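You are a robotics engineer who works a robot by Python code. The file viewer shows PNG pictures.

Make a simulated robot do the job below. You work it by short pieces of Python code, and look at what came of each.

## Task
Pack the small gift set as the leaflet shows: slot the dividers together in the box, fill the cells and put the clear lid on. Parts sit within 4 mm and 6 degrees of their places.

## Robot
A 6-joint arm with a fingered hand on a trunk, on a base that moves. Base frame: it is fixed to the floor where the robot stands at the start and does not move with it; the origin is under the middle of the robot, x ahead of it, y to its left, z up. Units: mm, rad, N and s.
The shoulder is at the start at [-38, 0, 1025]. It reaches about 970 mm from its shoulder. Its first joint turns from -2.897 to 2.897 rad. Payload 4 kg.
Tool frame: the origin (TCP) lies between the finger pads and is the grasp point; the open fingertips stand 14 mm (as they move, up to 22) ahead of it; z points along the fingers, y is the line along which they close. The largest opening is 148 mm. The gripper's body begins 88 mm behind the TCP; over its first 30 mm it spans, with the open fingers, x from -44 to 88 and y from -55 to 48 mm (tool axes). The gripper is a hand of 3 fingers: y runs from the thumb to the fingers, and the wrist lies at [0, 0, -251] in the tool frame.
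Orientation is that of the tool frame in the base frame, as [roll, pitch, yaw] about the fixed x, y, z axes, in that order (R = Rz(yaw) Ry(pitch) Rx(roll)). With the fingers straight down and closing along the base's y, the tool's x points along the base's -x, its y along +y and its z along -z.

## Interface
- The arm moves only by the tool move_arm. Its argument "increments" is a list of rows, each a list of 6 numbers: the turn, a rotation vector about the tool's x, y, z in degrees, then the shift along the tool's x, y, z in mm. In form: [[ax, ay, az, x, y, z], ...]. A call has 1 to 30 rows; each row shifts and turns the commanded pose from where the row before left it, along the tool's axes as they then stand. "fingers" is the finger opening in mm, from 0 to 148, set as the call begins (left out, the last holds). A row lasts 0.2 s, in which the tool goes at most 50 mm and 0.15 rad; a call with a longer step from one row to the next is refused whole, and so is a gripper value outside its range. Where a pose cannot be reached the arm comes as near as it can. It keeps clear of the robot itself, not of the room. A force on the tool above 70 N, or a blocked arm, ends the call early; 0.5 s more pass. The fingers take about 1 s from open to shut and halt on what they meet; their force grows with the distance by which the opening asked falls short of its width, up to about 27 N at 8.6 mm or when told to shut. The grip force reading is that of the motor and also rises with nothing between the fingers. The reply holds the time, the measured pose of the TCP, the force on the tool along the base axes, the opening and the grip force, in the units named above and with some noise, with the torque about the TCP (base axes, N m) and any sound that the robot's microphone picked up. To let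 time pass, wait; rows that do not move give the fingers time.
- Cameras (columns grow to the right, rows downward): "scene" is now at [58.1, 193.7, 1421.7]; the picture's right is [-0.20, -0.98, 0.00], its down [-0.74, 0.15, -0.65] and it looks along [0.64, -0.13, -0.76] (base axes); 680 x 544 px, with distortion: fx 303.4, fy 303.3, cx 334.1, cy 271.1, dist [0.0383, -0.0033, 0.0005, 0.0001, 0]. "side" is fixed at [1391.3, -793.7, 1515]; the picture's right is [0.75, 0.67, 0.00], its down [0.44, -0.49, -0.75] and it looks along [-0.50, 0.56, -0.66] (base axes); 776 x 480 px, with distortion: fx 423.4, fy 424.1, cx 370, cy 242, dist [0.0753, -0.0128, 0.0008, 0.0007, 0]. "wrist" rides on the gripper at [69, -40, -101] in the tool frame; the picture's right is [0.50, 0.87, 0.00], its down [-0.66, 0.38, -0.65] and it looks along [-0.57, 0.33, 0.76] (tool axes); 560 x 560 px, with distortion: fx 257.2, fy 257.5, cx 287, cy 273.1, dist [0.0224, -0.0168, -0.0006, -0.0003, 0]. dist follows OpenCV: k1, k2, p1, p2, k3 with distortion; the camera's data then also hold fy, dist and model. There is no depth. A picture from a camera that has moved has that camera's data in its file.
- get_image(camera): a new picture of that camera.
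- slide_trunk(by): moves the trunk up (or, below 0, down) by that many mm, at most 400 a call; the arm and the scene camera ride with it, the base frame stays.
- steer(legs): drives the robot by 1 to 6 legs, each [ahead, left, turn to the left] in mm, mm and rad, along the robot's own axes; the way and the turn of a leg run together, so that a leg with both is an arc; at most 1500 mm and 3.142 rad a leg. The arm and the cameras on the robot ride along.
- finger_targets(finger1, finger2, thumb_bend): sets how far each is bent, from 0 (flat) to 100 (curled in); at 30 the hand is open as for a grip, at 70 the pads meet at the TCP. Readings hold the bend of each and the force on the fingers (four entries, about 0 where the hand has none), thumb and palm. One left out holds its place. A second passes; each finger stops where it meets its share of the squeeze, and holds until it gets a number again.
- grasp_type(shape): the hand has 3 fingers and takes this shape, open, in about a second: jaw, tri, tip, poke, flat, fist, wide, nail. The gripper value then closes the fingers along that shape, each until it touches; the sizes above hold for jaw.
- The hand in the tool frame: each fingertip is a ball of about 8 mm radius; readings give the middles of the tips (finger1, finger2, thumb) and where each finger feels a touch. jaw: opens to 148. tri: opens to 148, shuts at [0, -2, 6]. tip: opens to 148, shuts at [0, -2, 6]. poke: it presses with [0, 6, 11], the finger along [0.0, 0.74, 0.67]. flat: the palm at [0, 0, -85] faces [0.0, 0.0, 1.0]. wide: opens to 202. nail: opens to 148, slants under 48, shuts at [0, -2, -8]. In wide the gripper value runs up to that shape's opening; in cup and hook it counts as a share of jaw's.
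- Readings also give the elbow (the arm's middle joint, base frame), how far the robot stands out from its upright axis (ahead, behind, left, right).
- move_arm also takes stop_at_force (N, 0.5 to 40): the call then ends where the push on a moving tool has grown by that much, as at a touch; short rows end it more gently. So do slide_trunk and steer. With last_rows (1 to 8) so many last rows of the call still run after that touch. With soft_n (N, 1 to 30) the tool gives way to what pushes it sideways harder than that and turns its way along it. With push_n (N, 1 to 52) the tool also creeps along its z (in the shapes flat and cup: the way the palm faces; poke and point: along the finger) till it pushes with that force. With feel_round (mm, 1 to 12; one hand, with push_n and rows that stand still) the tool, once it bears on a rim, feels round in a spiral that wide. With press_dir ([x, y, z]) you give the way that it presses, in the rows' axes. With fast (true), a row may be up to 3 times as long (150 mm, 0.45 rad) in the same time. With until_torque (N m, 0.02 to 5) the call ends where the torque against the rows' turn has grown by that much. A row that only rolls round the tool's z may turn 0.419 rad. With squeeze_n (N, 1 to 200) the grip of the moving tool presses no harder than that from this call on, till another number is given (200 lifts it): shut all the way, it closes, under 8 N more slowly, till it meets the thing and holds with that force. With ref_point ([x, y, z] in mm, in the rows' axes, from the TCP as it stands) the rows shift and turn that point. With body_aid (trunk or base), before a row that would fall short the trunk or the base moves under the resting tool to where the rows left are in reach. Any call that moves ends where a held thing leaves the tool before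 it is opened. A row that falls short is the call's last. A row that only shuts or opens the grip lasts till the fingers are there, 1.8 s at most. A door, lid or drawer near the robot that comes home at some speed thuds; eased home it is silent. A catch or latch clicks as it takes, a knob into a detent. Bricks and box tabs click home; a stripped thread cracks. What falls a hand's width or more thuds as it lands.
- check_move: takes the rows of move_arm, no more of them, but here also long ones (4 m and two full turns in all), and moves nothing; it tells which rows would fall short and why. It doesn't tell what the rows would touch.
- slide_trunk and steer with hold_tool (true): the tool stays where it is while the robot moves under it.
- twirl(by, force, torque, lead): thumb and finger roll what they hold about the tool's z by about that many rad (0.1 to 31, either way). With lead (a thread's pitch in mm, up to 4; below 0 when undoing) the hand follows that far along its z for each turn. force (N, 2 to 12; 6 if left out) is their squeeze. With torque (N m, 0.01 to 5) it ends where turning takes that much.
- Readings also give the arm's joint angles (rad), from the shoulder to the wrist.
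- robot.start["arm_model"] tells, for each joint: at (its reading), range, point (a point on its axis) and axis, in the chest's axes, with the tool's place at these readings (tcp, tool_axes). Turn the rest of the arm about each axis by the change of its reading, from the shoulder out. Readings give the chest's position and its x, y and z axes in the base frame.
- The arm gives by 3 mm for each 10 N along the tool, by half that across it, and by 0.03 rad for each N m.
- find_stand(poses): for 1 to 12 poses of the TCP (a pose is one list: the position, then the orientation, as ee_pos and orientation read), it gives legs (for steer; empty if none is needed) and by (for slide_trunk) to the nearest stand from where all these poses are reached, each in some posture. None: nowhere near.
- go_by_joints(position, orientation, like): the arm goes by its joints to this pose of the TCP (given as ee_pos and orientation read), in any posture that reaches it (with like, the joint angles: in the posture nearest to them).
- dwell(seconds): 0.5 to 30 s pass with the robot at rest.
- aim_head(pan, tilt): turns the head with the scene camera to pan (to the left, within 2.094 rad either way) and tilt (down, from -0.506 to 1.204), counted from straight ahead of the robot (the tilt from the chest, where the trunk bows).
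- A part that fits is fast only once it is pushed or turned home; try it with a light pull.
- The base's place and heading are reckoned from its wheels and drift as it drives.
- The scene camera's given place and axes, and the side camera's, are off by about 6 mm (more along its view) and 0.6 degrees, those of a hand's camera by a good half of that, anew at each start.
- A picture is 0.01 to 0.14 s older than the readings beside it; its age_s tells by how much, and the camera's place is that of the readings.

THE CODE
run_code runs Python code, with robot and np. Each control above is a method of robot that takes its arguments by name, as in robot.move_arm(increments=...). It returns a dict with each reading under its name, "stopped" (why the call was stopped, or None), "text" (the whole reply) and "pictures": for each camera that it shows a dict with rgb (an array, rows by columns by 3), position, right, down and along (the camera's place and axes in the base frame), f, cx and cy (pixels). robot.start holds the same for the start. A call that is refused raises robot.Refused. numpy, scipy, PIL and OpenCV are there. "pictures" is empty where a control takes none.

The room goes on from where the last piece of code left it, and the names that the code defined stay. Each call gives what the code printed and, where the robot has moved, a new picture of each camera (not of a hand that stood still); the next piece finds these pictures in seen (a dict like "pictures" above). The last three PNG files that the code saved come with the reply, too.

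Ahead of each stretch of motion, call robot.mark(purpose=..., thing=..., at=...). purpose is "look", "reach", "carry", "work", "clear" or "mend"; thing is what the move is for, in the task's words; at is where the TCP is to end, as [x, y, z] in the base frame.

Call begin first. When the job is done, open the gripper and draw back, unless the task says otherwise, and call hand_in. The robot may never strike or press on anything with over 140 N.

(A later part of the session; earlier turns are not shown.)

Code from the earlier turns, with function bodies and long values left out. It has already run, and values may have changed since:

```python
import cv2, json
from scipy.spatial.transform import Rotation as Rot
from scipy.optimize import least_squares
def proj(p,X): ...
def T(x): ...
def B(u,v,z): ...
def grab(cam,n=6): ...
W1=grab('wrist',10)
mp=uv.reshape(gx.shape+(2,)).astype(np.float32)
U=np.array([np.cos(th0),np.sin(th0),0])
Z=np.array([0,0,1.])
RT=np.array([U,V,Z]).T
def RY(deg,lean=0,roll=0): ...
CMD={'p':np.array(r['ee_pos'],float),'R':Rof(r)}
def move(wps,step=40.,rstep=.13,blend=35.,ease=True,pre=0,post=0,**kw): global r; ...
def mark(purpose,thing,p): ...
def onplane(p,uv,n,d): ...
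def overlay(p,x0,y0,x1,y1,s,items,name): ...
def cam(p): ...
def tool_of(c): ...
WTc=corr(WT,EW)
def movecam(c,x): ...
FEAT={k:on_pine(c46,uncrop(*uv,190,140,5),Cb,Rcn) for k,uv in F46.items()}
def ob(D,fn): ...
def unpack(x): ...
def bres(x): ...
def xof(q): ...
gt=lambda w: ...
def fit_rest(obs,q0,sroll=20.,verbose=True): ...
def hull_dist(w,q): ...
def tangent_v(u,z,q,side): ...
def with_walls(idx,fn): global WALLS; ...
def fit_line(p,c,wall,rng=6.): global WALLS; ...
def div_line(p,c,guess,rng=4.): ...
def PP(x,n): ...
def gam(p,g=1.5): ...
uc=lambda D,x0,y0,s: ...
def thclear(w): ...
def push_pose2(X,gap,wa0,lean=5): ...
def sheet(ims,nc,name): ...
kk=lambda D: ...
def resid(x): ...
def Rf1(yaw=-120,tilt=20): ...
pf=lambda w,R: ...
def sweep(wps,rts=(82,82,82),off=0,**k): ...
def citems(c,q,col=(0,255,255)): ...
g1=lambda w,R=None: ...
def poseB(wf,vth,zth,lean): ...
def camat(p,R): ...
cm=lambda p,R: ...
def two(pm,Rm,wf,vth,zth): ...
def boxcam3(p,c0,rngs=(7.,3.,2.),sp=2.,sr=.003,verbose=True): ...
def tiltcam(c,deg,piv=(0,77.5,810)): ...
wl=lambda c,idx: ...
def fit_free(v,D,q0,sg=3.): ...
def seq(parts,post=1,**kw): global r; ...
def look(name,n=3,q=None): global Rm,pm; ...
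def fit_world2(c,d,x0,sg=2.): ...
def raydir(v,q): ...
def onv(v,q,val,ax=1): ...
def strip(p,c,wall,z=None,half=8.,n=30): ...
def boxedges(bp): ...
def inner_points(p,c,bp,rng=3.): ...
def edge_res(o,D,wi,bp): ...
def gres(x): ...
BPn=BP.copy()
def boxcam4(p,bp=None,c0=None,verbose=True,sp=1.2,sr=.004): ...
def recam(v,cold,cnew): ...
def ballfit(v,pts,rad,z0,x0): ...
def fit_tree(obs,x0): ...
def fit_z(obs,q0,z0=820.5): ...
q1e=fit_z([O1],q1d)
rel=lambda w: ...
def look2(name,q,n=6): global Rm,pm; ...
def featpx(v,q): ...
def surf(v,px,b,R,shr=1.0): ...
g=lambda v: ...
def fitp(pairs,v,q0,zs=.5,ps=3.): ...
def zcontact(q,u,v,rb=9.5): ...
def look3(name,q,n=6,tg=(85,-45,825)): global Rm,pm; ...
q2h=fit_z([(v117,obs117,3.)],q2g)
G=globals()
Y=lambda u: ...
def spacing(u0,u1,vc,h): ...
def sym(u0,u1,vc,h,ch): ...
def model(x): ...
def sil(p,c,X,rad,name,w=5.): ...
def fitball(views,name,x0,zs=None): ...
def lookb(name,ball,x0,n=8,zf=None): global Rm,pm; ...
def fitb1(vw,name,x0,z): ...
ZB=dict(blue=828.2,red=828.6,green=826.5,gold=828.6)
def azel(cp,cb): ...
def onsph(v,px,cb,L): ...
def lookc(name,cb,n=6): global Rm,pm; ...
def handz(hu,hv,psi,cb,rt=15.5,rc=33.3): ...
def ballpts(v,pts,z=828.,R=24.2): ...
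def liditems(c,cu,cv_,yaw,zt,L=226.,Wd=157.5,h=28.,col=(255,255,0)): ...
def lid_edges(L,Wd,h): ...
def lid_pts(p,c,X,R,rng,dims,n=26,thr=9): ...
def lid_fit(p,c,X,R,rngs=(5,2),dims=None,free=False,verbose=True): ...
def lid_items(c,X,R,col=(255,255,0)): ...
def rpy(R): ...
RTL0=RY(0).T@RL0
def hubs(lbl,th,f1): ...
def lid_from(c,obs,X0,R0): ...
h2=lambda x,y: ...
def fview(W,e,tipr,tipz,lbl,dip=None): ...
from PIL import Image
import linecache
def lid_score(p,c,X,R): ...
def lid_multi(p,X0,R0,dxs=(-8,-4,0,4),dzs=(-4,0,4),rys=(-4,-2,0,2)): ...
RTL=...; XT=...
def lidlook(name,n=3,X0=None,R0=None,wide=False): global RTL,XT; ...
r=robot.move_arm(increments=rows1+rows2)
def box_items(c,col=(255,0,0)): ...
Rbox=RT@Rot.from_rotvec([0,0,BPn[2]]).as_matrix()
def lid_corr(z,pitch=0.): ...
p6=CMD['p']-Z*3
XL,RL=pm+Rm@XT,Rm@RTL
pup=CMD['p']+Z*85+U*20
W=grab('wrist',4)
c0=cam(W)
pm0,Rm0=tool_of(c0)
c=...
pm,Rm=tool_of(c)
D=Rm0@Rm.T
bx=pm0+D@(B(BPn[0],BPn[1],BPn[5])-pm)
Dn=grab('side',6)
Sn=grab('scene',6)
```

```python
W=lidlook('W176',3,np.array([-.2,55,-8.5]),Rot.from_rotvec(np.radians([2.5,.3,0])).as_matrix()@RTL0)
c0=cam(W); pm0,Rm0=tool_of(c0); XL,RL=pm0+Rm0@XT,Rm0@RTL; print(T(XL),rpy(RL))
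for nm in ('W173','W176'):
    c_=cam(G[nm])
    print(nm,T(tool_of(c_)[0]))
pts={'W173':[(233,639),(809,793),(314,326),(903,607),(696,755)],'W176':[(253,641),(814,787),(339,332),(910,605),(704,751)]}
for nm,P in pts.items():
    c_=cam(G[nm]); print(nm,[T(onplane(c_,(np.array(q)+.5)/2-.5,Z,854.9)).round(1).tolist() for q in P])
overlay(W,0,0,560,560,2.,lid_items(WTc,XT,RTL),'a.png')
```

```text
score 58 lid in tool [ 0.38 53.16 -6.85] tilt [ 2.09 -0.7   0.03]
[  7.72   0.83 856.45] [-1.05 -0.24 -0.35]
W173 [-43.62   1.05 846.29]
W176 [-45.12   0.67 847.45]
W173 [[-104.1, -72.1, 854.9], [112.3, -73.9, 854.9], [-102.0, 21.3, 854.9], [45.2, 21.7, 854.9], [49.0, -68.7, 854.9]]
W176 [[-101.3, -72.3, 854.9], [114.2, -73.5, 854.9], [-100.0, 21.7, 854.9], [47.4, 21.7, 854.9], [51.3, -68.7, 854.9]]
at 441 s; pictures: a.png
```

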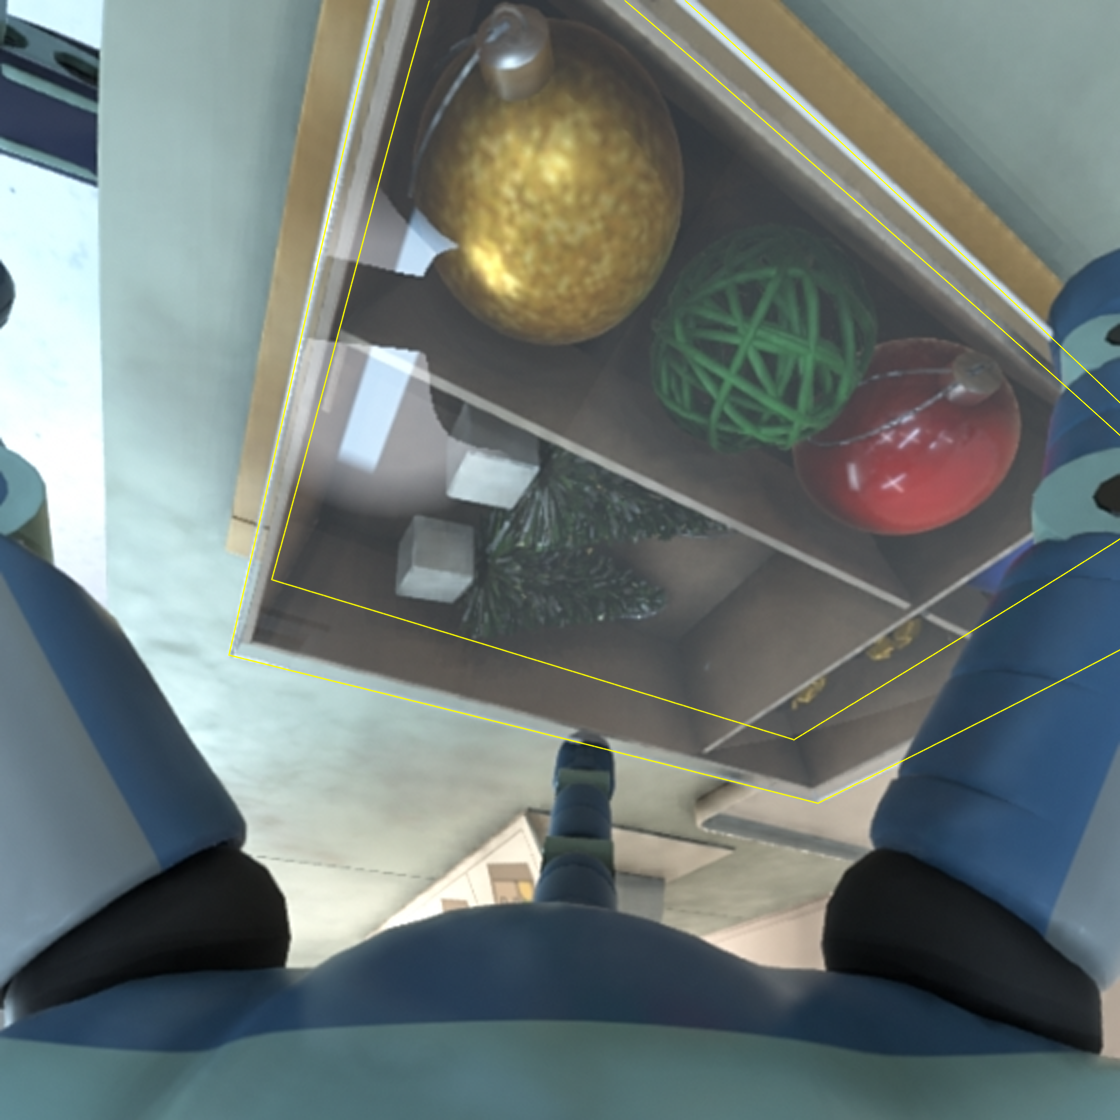

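```python
p7=CMD['p']-U*3.2
mark('clear','clear lid',p7)
move([(p7,CMD['R'])],step=1.6,ease=False,post=5)
W=grab('wrist',3); G['W177']=W
overlay(W,0,0,560,560,2.,[],'a.png')
```

```text
t 442.3 tcp [-48.16   0.97 845.2 ] err [ 0.33 -1.52  0.12] rot err [0.29, -0.26, 0.06] F [ 0.17  0.14 -0.3 ] M [0.02, 0.0, -0.01] w 199.7 grip 0.0 [0.0, 0.1, 0.0, 0.1, 0.1, 0.0] tips [[94.2, 55.1, -12.0], [-93.6, 55.6, -11.4], [0.4, -107.6, -13.4]] j [-0.213, 0.068, 0.0, 2.389, -0.099, 0.478, 0.164] stopped None
   > mean force: [-0.25, 0.06, 0.69]
   > joints allow a turn about the tool's z of: [2.793, -3.142]
at 442 s; pictures: scene, wrist, side, a.png
```

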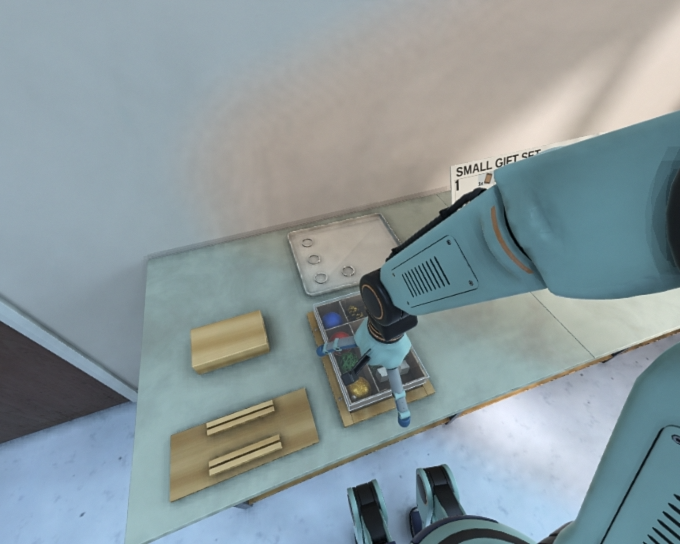

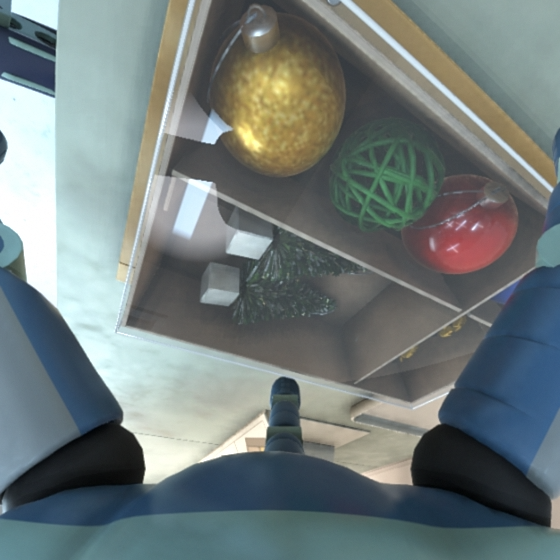

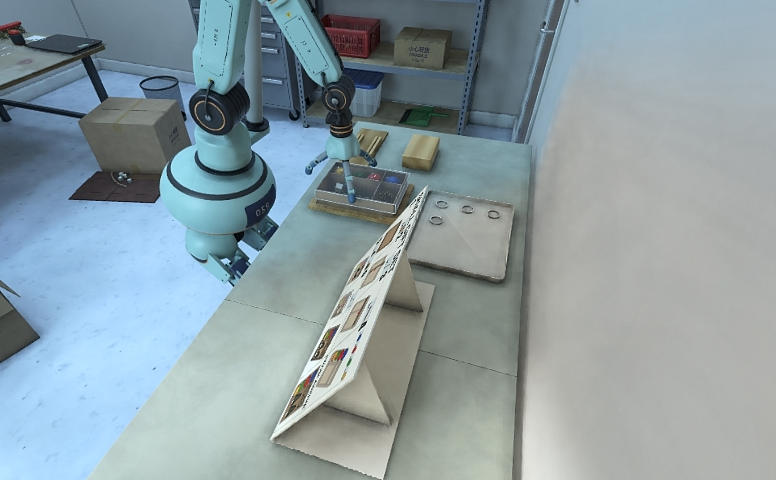

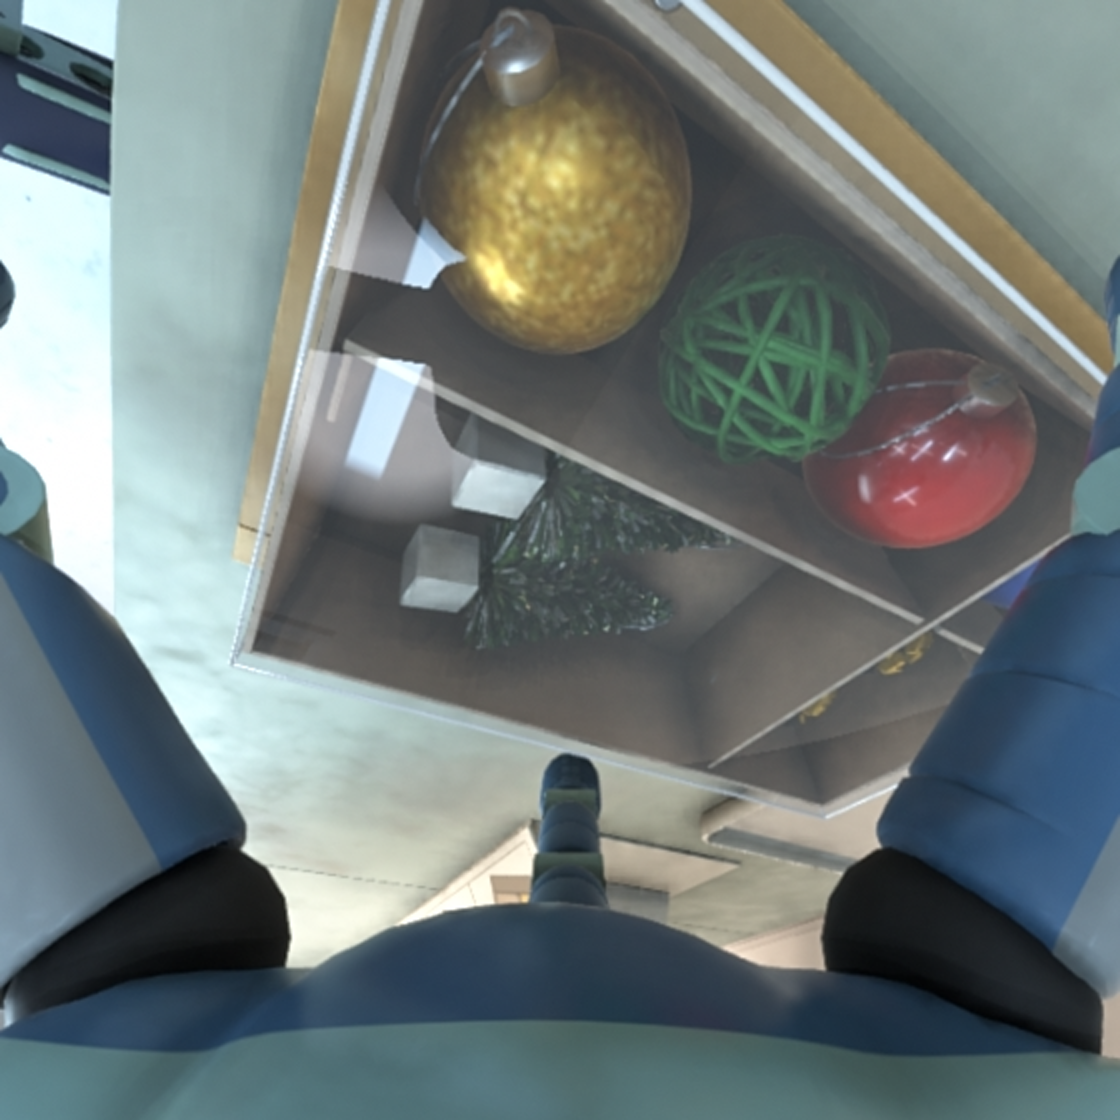

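```python
pup=B(45,-5,960)
mark('clear','clear lid',pup)
move([(CMD['p']+Z*55,CMD['R']),(pup,RY(-90))],step=24,rstep=.05,blend=25,post=1)
W=grab('wrist',8); G['W178']=W
overlay(W,0,0,560,560,2.,[],'a.png')
print(ZB, q1e, q2h)
```

```text
t 444.7 tcp [ 45.96  -6.4  960.2 ] err [ 0.96 -1.4   0.2 ] rot err [0.23, -0.26, 0.14] F [ 0.41 -0.3   0.6 ] M [0.0, -0.01, 0.03] w 199.9 grip 0.0 [0.1, 0.0, 0.0, 0.0, 0.0, 0.1] tips [[96.3, 54.9, -12.0], [-93.6, 55.6, -11.4], [0.4, -107.6, -13.4]] j [-0.18, 0.052, 0.0, 1.96, -0.038, 0.937, 0.061] stopped None
   > joints allow a turn about the tool's z of: [2.967, -2.967]
{'blue': 828.2, 'red': 828.6, 'green': 826.5, 'gold': 828.6} [ 53.59  -6.84 820.6    1.36  -1.06  -2.22] [ 52.02 -50.48 820.42   0.54  -2.09 -39.53]
at 445 s; pictures: scene, wrist, side, a.png
```

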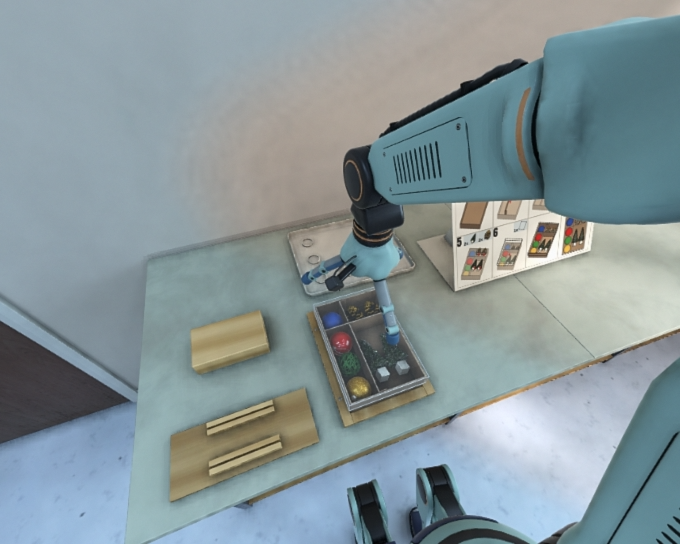

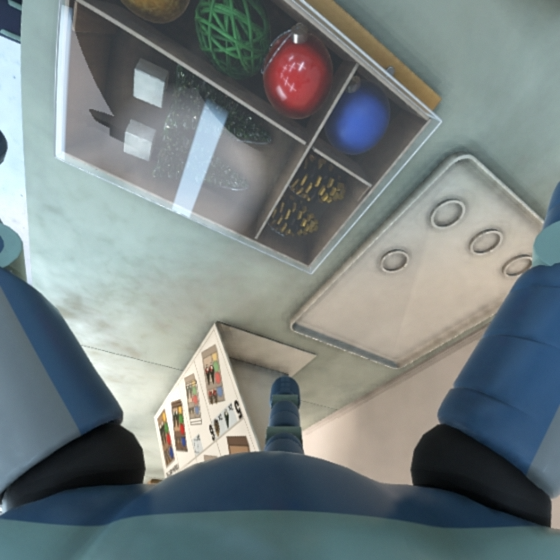

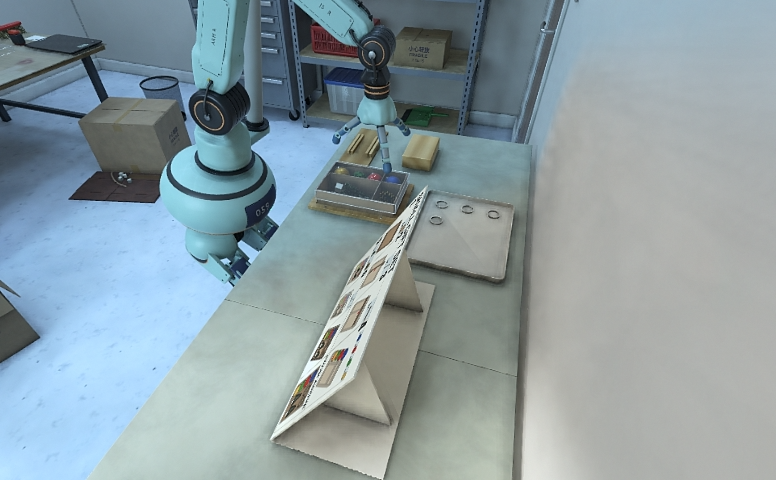

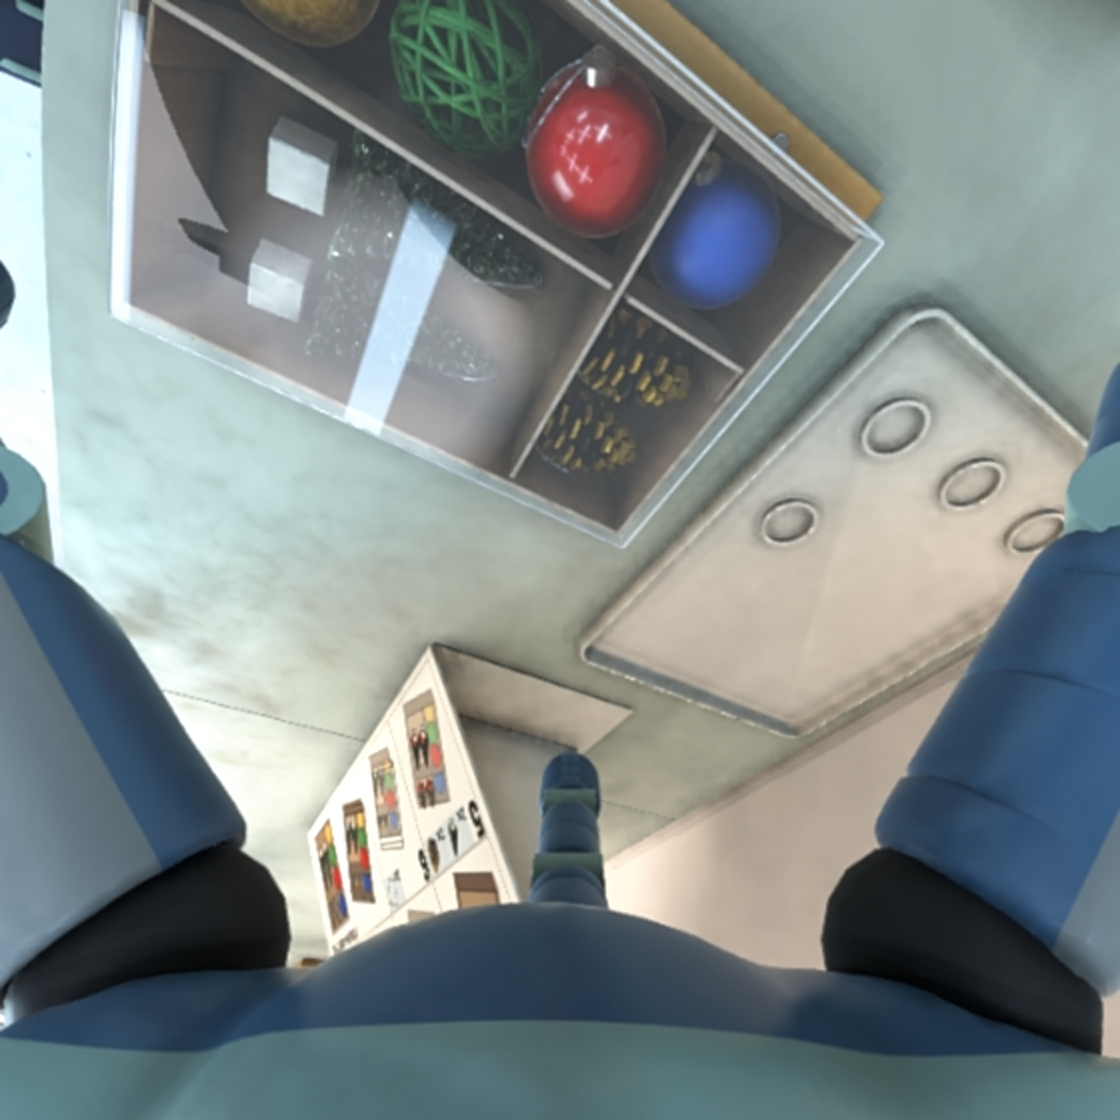

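```python
W=G['W178']; c0=cam(W)
def cam_by_pts(c0,P3,P2,sp=3,sr=.006):
    f=lambda y:np.r_[((proj(movecam(c0,y),np.array(P3))-P2)/.5).ravel(),y[:3]/sp,y[3:]/sr]
    s=least_squares(f,np.zeros(6),x_scale=[1,1,1,.005,.005,.005]); print('shift',(RT.T@s.x[:3]).round(1),np.degrees(RT.T@s.x[3:]).round(2),np.round(s.fun[:-6]*.5,1)); return movecam(c0,s.x)
cs=[B(*a,BPn[5]) for a,b,n in boxedges(BPn)]; print([T(a).round(1).tolist() for a in cs],proj(c0,np.array(cs))*2)
c1=movecam(c0,np.r_[-U*2.3,0,0,0]); c=boxcam4(W,c0=c1)
overlay(W,40,0,460,300,3.,box_items(c)+citems(c,q1e)+citems(c,q2h),'a.png')
overlay(W,250,130,390,280,7.,[],'b.png')
overlay(W,250,130,390,280,7.,box_items(c)+citems(c,q1e)+citems(c,q2h),'c.png')
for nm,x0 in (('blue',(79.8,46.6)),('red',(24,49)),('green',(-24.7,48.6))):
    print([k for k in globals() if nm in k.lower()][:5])
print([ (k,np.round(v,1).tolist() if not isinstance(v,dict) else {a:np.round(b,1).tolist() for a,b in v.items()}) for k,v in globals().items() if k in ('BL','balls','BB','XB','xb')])
```

```text
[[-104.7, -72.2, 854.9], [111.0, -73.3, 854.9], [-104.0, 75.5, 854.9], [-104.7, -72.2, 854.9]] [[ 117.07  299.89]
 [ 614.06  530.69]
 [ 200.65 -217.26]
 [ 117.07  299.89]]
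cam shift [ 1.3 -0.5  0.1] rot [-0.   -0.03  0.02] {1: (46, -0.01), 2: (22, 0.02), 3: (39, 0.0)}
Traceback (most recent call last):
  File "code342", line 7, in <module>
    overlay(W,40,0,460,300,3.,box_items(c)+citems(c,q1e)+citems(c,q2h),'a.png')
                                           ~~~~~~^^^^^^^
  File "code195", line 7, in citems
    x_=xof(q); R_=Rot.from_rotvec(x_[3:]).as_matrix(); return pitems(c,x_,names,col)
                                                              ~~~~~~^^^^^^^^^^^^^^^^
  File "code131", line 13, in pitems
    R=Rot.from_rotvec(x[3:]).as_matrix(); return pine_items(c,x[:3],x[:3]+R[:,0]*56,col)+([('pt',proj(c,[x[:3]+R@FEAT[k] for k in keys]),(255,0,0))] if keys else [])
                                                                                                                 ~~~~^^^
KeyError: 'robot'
at 445 s; pictures: none, as the robot has not moved
```

```python
names=list(FEAT.keys()); print(len(names))
c=boxcam4(W,c0=c)
overlay(W,40,0,460,300,3.,box_items(c)+citems(c,q1e)+citems(c,q2h),'a.png')
overlay(W,250,130,390,280,7.,[],'b.png')
overlay(W,250,130,390,280,7.,box_items(c)+citems(c,q1e)+citems(c,q2h),'c.png')
import re
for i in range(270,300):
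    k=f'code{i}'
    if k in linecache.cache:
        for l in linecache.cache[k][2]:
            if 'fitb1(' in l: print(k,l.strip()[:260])
```

```text
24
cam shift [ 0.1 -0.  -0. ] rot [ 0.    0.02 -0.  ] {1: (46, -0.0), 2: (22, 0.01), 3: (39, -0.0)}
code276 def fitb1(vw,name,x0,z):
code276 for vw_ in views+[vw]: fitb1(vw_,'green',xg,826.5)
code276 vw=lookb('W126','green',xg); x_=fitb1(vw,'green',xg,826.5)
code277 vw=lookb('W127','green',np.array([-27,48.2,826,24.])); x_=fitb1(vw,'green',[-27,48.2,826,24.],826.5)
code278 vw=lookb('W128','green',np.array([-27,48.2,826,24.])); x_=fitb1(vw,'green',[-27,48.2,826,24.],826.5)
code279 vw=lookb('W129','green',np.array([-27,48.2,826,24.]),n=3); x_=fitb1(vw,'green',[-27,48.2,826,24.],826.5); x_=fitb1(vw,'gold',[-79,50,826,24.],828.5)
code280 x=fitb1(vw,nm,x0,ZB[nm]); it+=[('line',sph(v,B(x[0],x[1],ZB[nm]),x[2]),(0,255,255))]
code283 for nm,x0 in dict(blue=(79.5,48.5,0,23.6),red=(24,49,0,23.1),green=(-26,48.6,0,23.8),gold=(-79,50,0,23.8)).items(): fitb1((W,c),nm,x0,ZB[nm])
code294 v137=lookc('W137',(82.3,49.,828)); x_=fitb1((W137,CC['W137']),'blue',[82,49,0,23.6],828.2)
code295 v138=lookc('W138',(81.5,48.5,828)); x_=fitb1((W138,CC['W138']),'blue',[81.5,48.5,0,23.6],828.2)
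at 445 s; pictures: a.png, b.png, c.png
```

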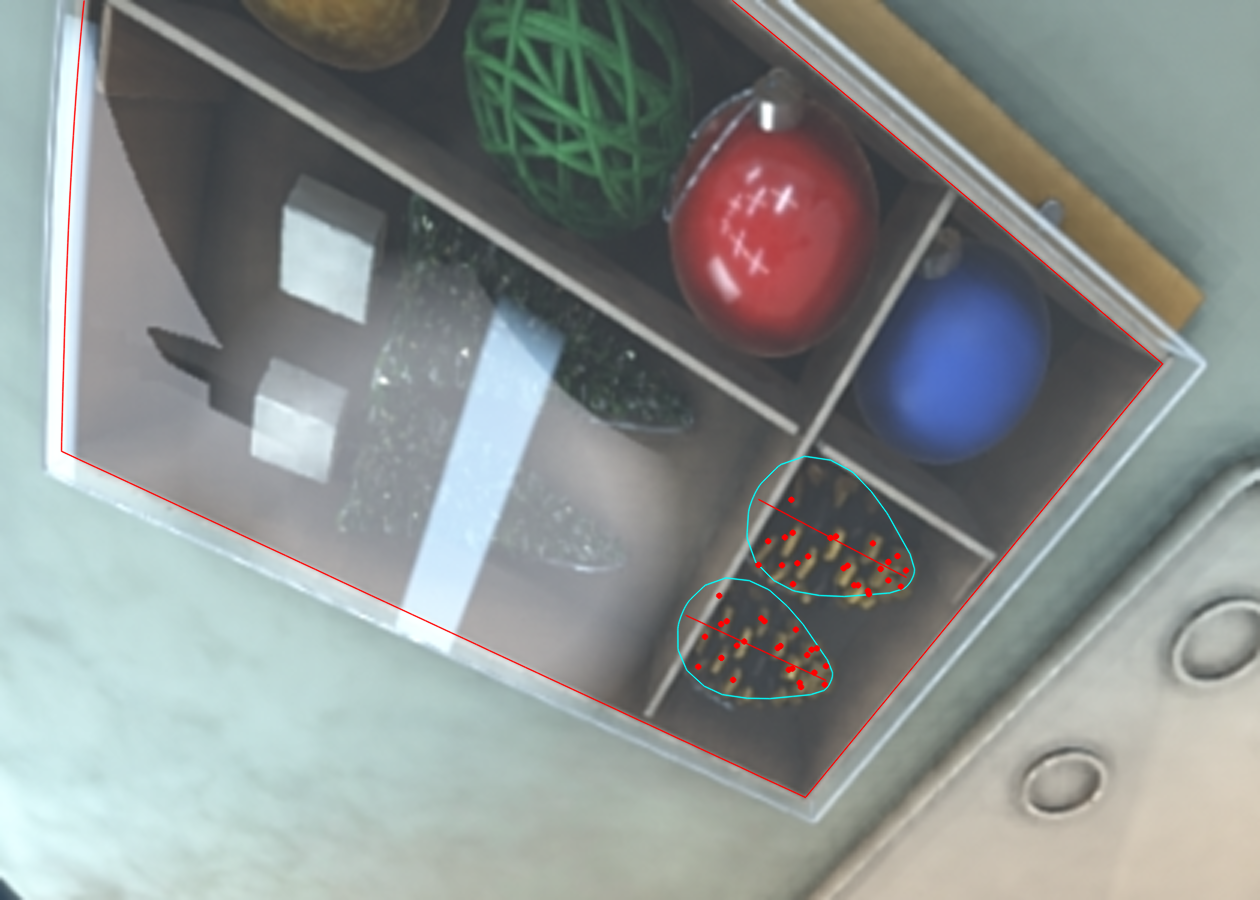

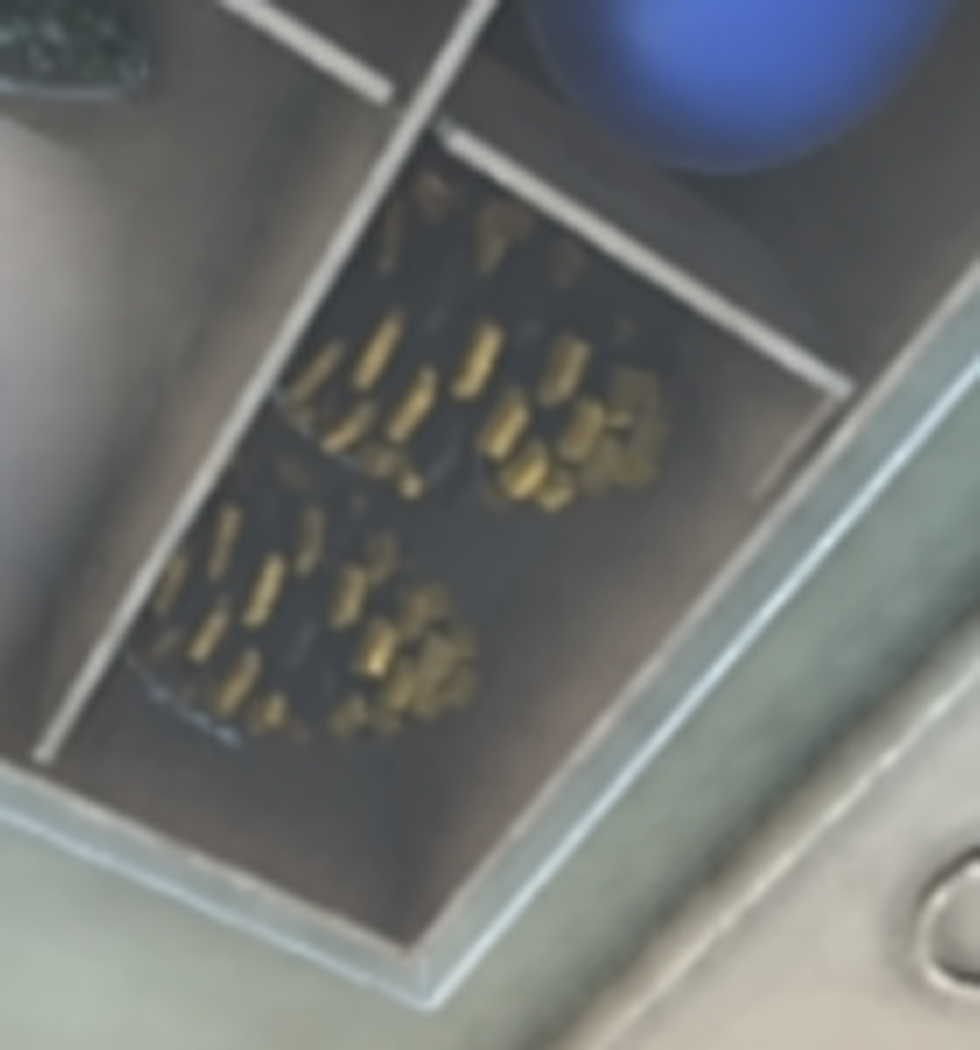

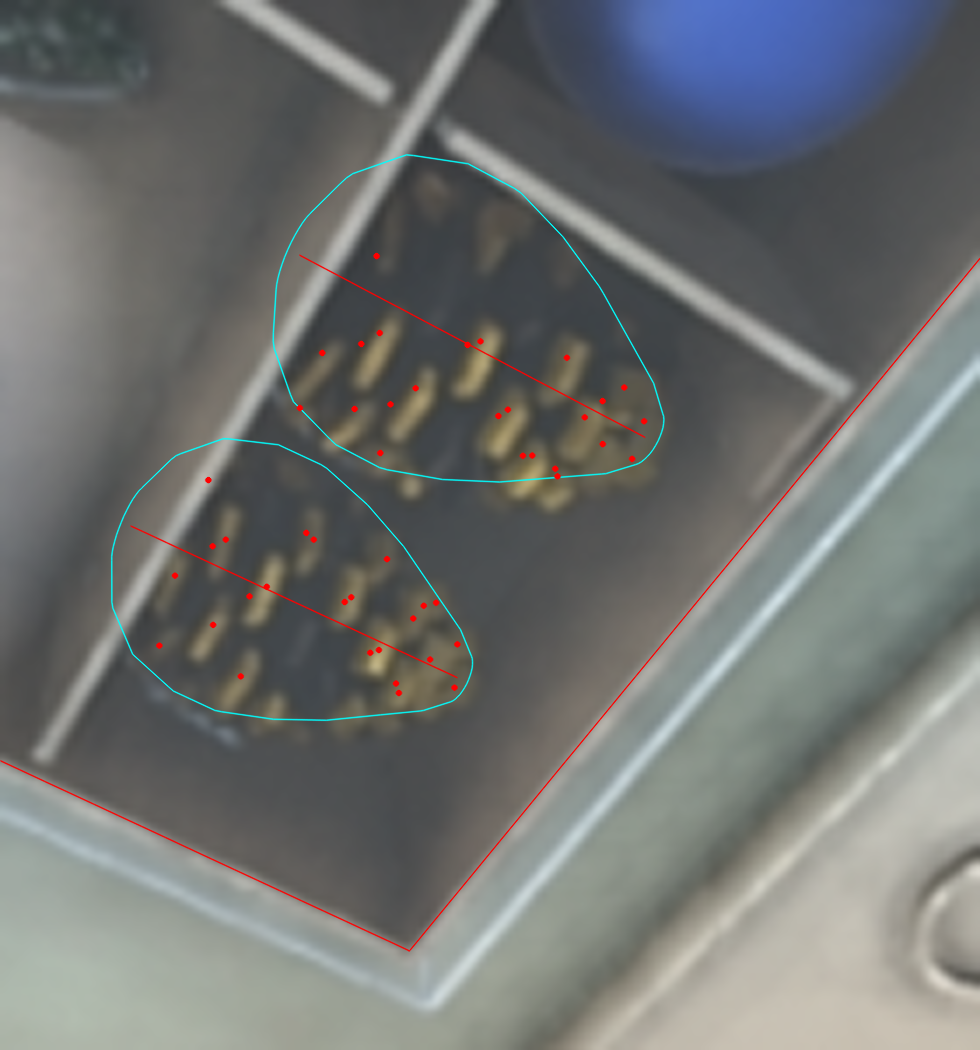

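```python
for nm,x0 in dict(blue=(79.5,47,0,23.6),red=(24,49,0,23.1),green=(-25,48.6,0,23.8)).items(): fitb1((W,c),nm,x0,ZB[nm])
cnt=0
for i in range(100,275):
    k=f'code{i}'
    if k in linecache.cache:
        for l in linecache.cache[k][2]:
            if re.search(r'nom|target|goal|leaf|TG',l) and len(l)<420 and cnt<45: print(k,l.strip()[:230]); cnt+=1
```

```text
blue [79.  47.8 21.5] 59 46
red [22.6 49.3 22.9] 53 53
green [-24.5  50.4  24.4] 15 12
code101 r=robot.finger_targets(finger1=30,finger2=0,thumb_bend=0); show(r); print(r['bend'])
code105 r=robot.finger_targets(finger1=0,finger2=55,thumb_bend=52); show(r); print(r['bend'])
code108 goal=CMD['p']+(pq-pm)
code108 move([(goal+Z*13,Rq)],step=14,post=1)
code110 print([k for k in globals() if 'leaf' in k.lower() or k.startswith('LF') or k.startswith('PAN')])
code116 goal=CMD['p']+(pc-pm)
code116 move([(goal+Z*12,Rc1)],step=20,ease=False)
code116 move([(goal,Rc1)],step=6,ease=False,post=1,stop_at_force=3)
code120 goal=CMD['p']+(pp-pm)
code120 move([(goal,RR)],step=7,ease=False,post=1,stop_at_force=2.5)
code125 pm,Rm=tool_of(c51); goal=CMD['p']+(pc-pm)
code125 move([(goal+Z*12,Rc2)],step=20,ease=False,fingers=53)
code125 move([(goal,Rc2)],step=6,ease=False,post=1,stop_at_force=3)
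code129 goal=CMD['p']+RT@np.array([.4,-1.7,-21.3])
code129 move([(goal,RR)],step=7,ease=False,post=1,stop_at_force=2.5)
code134 def virt(p,c,target,f=1700,n=(1000,800),gain=1.5):
code134 al=B(*target)-c['position']; al/=np.linalg.norm(al); rt=-V-(-V@al)*al; rt/=np.linalg.norm(rt); dn=np.cross(al,rt)
code179 r=robot.finger_targets(finger1=0,finger2=55,thumb_bend=52); show(r)
code260 if 'q1f' in s or 'leaflet' in s.lower() or 'q2f' in s: print('#####',k,len(s)); print(s[:500])
at 445 s; pictures: none, as the robot has not moved
```

```python
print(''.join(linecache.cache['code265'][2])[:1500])
s_=5; Wd,Ht=154,220; m_=15
im=cv2.remap(W1['rgb'],mp[...,0],mp[...,1],cv2.INTER_LANCZOS4)
im=np.clip((im.astype(float)-30)*1.4,0,255).astype(np.uint8)
def ortho(p,c,z,gain=1.6):
    hh,ww=im.shape[:2]; vv=m_+Wd/2-np.arange(ww)/s_; uu=m_+Ht/2-np.arange(hh)/s_
    Vg,Ug=np.meshgrid(vv,uu); P=B(BPn[0],BPn[1],z)+np.stack([Ug,Vg,0*Ug],-1).reshape(-1,3)@Rbox.T
    uv=proj(c,P).reshape(hh,ww,2).astype(np.float32)
    return np.clip((cv2.remap(p['rgb'],uv[...,0],uv[...,1],cv2.INTER_CUBIC).astype(float)-30)*gain,0,255).astype(np.uint8)
o=ortho(W,c,825)
for I in (im,o):
    for v in range(-80,81,20):
        x=int((m_+Wd/2-v)*s_); cv2.line(I,(x,0),(x,I.shape[0]),(0,255,255),1); cv2.putText(I,str(v),(x+2,15),0,.5,(0,0,0),1)
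    for u in range(-100,101,20):
        y=int((m_+Ht/2-u)*s_); cv2.line(I,(0,y),(I.shape[1],y),(0,255,255),1); cv2.putText(I,str(u),(2,y-2),0,.5,(0,0,0),1)
Image.fromarray(np.hstack([im,o])).save('a.png')
```

```text
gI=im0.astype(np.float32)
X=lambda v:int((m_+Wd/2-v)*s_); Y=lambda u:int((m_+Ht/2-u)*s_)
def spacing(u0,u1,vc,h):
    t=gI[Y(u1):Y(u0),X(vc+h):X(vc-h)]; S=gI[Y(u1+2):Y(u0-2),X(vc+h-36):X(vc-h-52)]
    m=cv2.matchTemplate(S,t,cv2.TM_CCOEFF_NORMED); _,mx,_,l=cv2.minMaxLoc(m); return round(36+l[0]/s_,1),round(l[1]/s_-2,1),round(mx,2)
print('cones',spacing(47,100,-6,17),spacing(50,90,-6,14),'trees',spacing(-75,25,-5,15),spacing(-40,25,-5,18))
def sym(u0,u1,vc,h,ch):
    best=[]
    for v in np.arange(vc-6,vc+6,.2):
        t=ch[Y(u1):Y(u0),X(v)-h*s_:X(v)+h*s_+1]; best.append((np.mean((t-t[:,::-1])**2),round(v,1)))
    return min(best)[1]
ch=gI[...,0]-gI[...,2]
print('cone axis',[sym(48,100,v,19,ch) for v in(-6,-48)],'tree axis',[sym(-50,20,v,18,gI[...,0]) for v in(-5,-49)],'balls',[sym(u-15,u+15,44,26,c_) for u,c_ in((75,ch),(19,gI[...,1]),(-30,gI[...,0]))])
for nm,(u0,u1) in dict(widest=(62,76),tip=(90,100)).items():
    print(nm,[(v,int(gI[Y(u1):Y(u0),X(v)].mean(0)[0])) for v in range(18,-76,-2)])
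at 445 s; pictures: a.png
```

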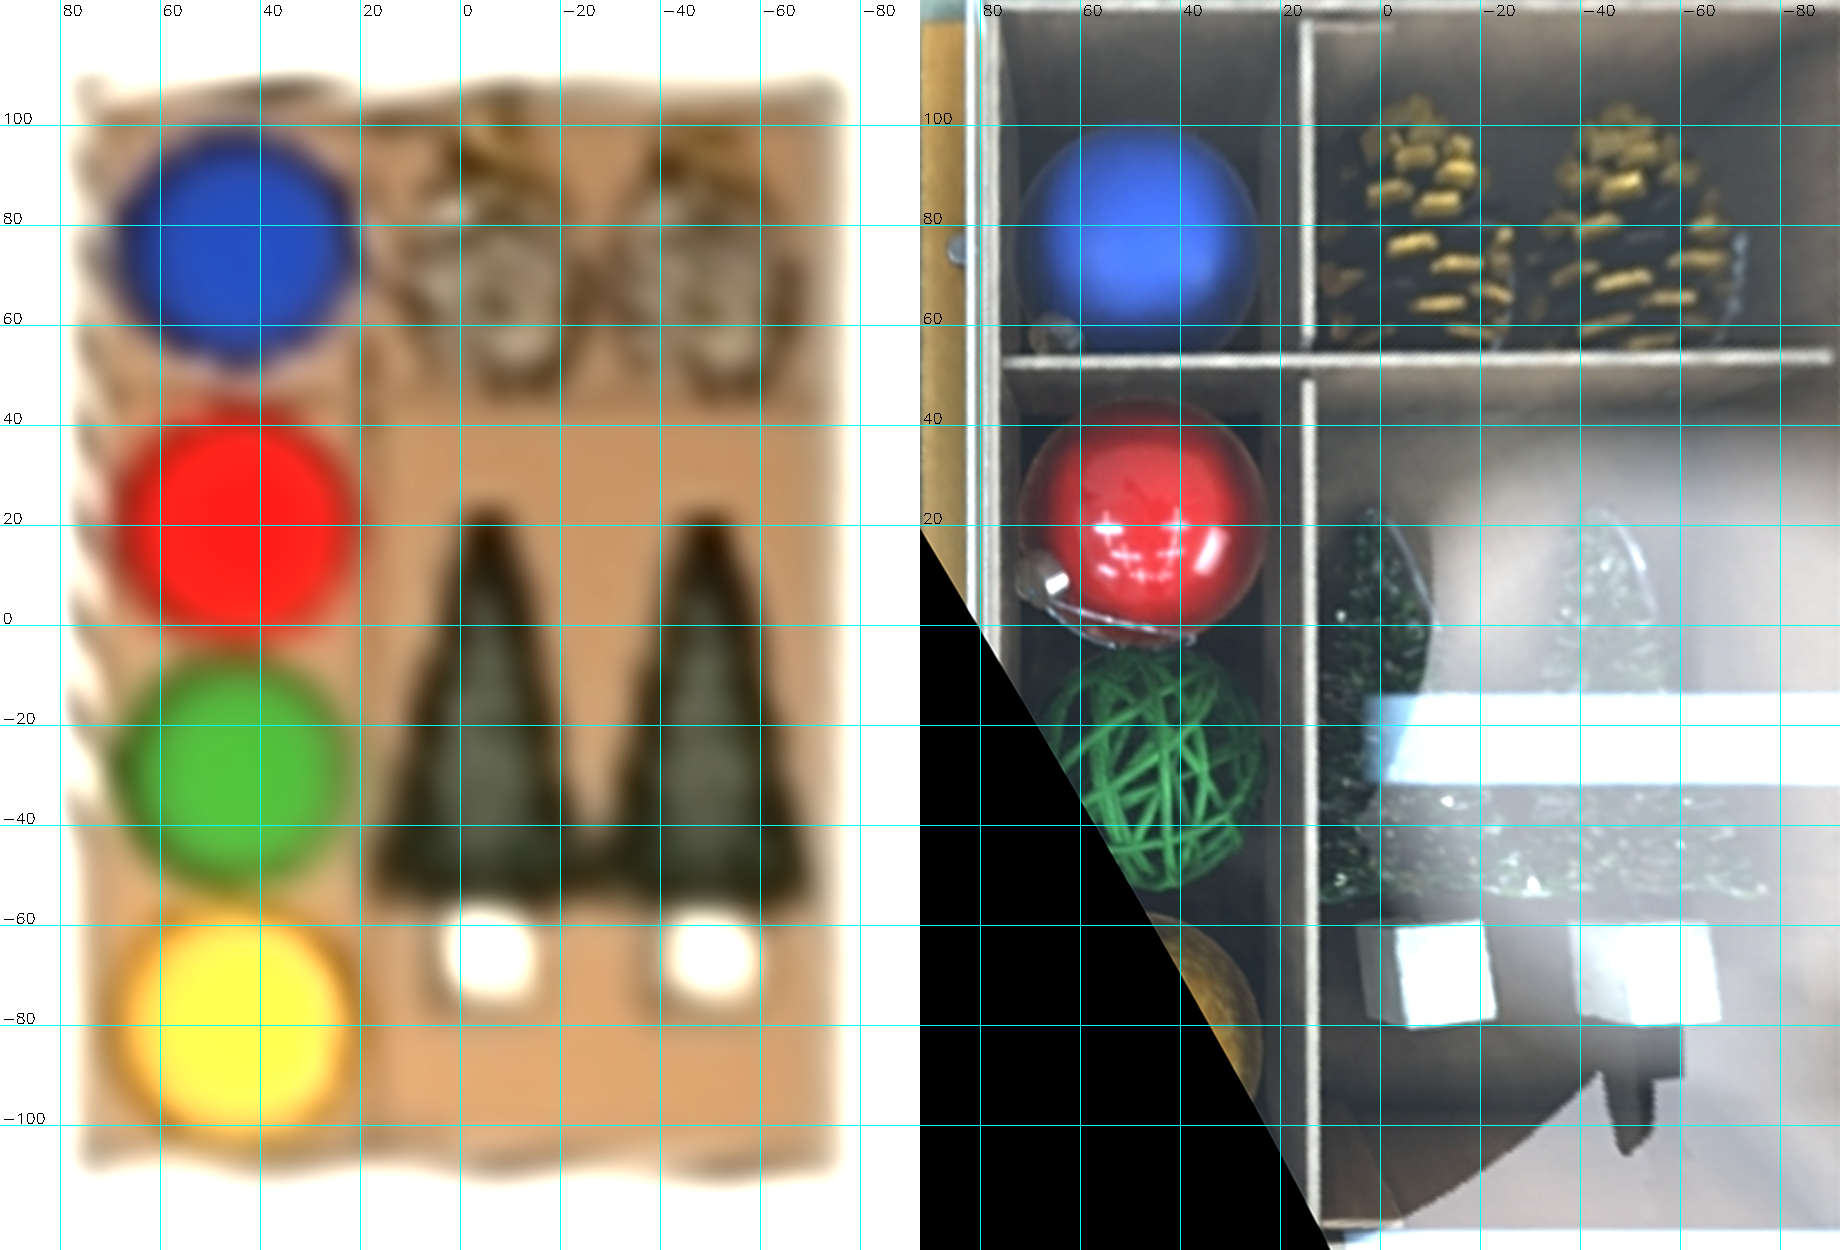

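```python
res=[]
for du in (-1.5,0,1.5):
    for dz in (-1,1):
        X,R,_=lid_fit(W,c,B(BPn[0]+du,BPn[1],857+dz),Rbox,rngs=(3,1.5),verbose=False); res.append((lid_score(W,c,X,R),X,R))
res.sort(key=lambda a:-a[0])
for s,X,R in res[:3]: print(s,T(X),rpy(R))
s,X,R=res[0]
Dn=grab('side',10); cD=cam(Dn); Sn=grab('scene',10); cS=cam(Sn)
overlay(W,40,0,460,300,3.,lid_items(c,X,R),'a.png')
Image.fromarray(Dn['rgb'][140:240,290:430]).resize((1120,800),Image.BICUBIC).save('b.png')
Image.fromarray(Sn['rgb'][200:520,140:620]).resize((1440,960),Image.BICUBIC).save('c.png')
```

```text
67 [  5.25   0.37 857.46] [ 0.26 -0.32 -0.13]
67 [  5.26   0.38 857.47] [ 0.24 -0.3  -0.14]
67 [  5.26   0.38 857.46] [ 0.24 -0.3  -0.14]
at 445 s; pictures: a.png, b.png, c.png
```

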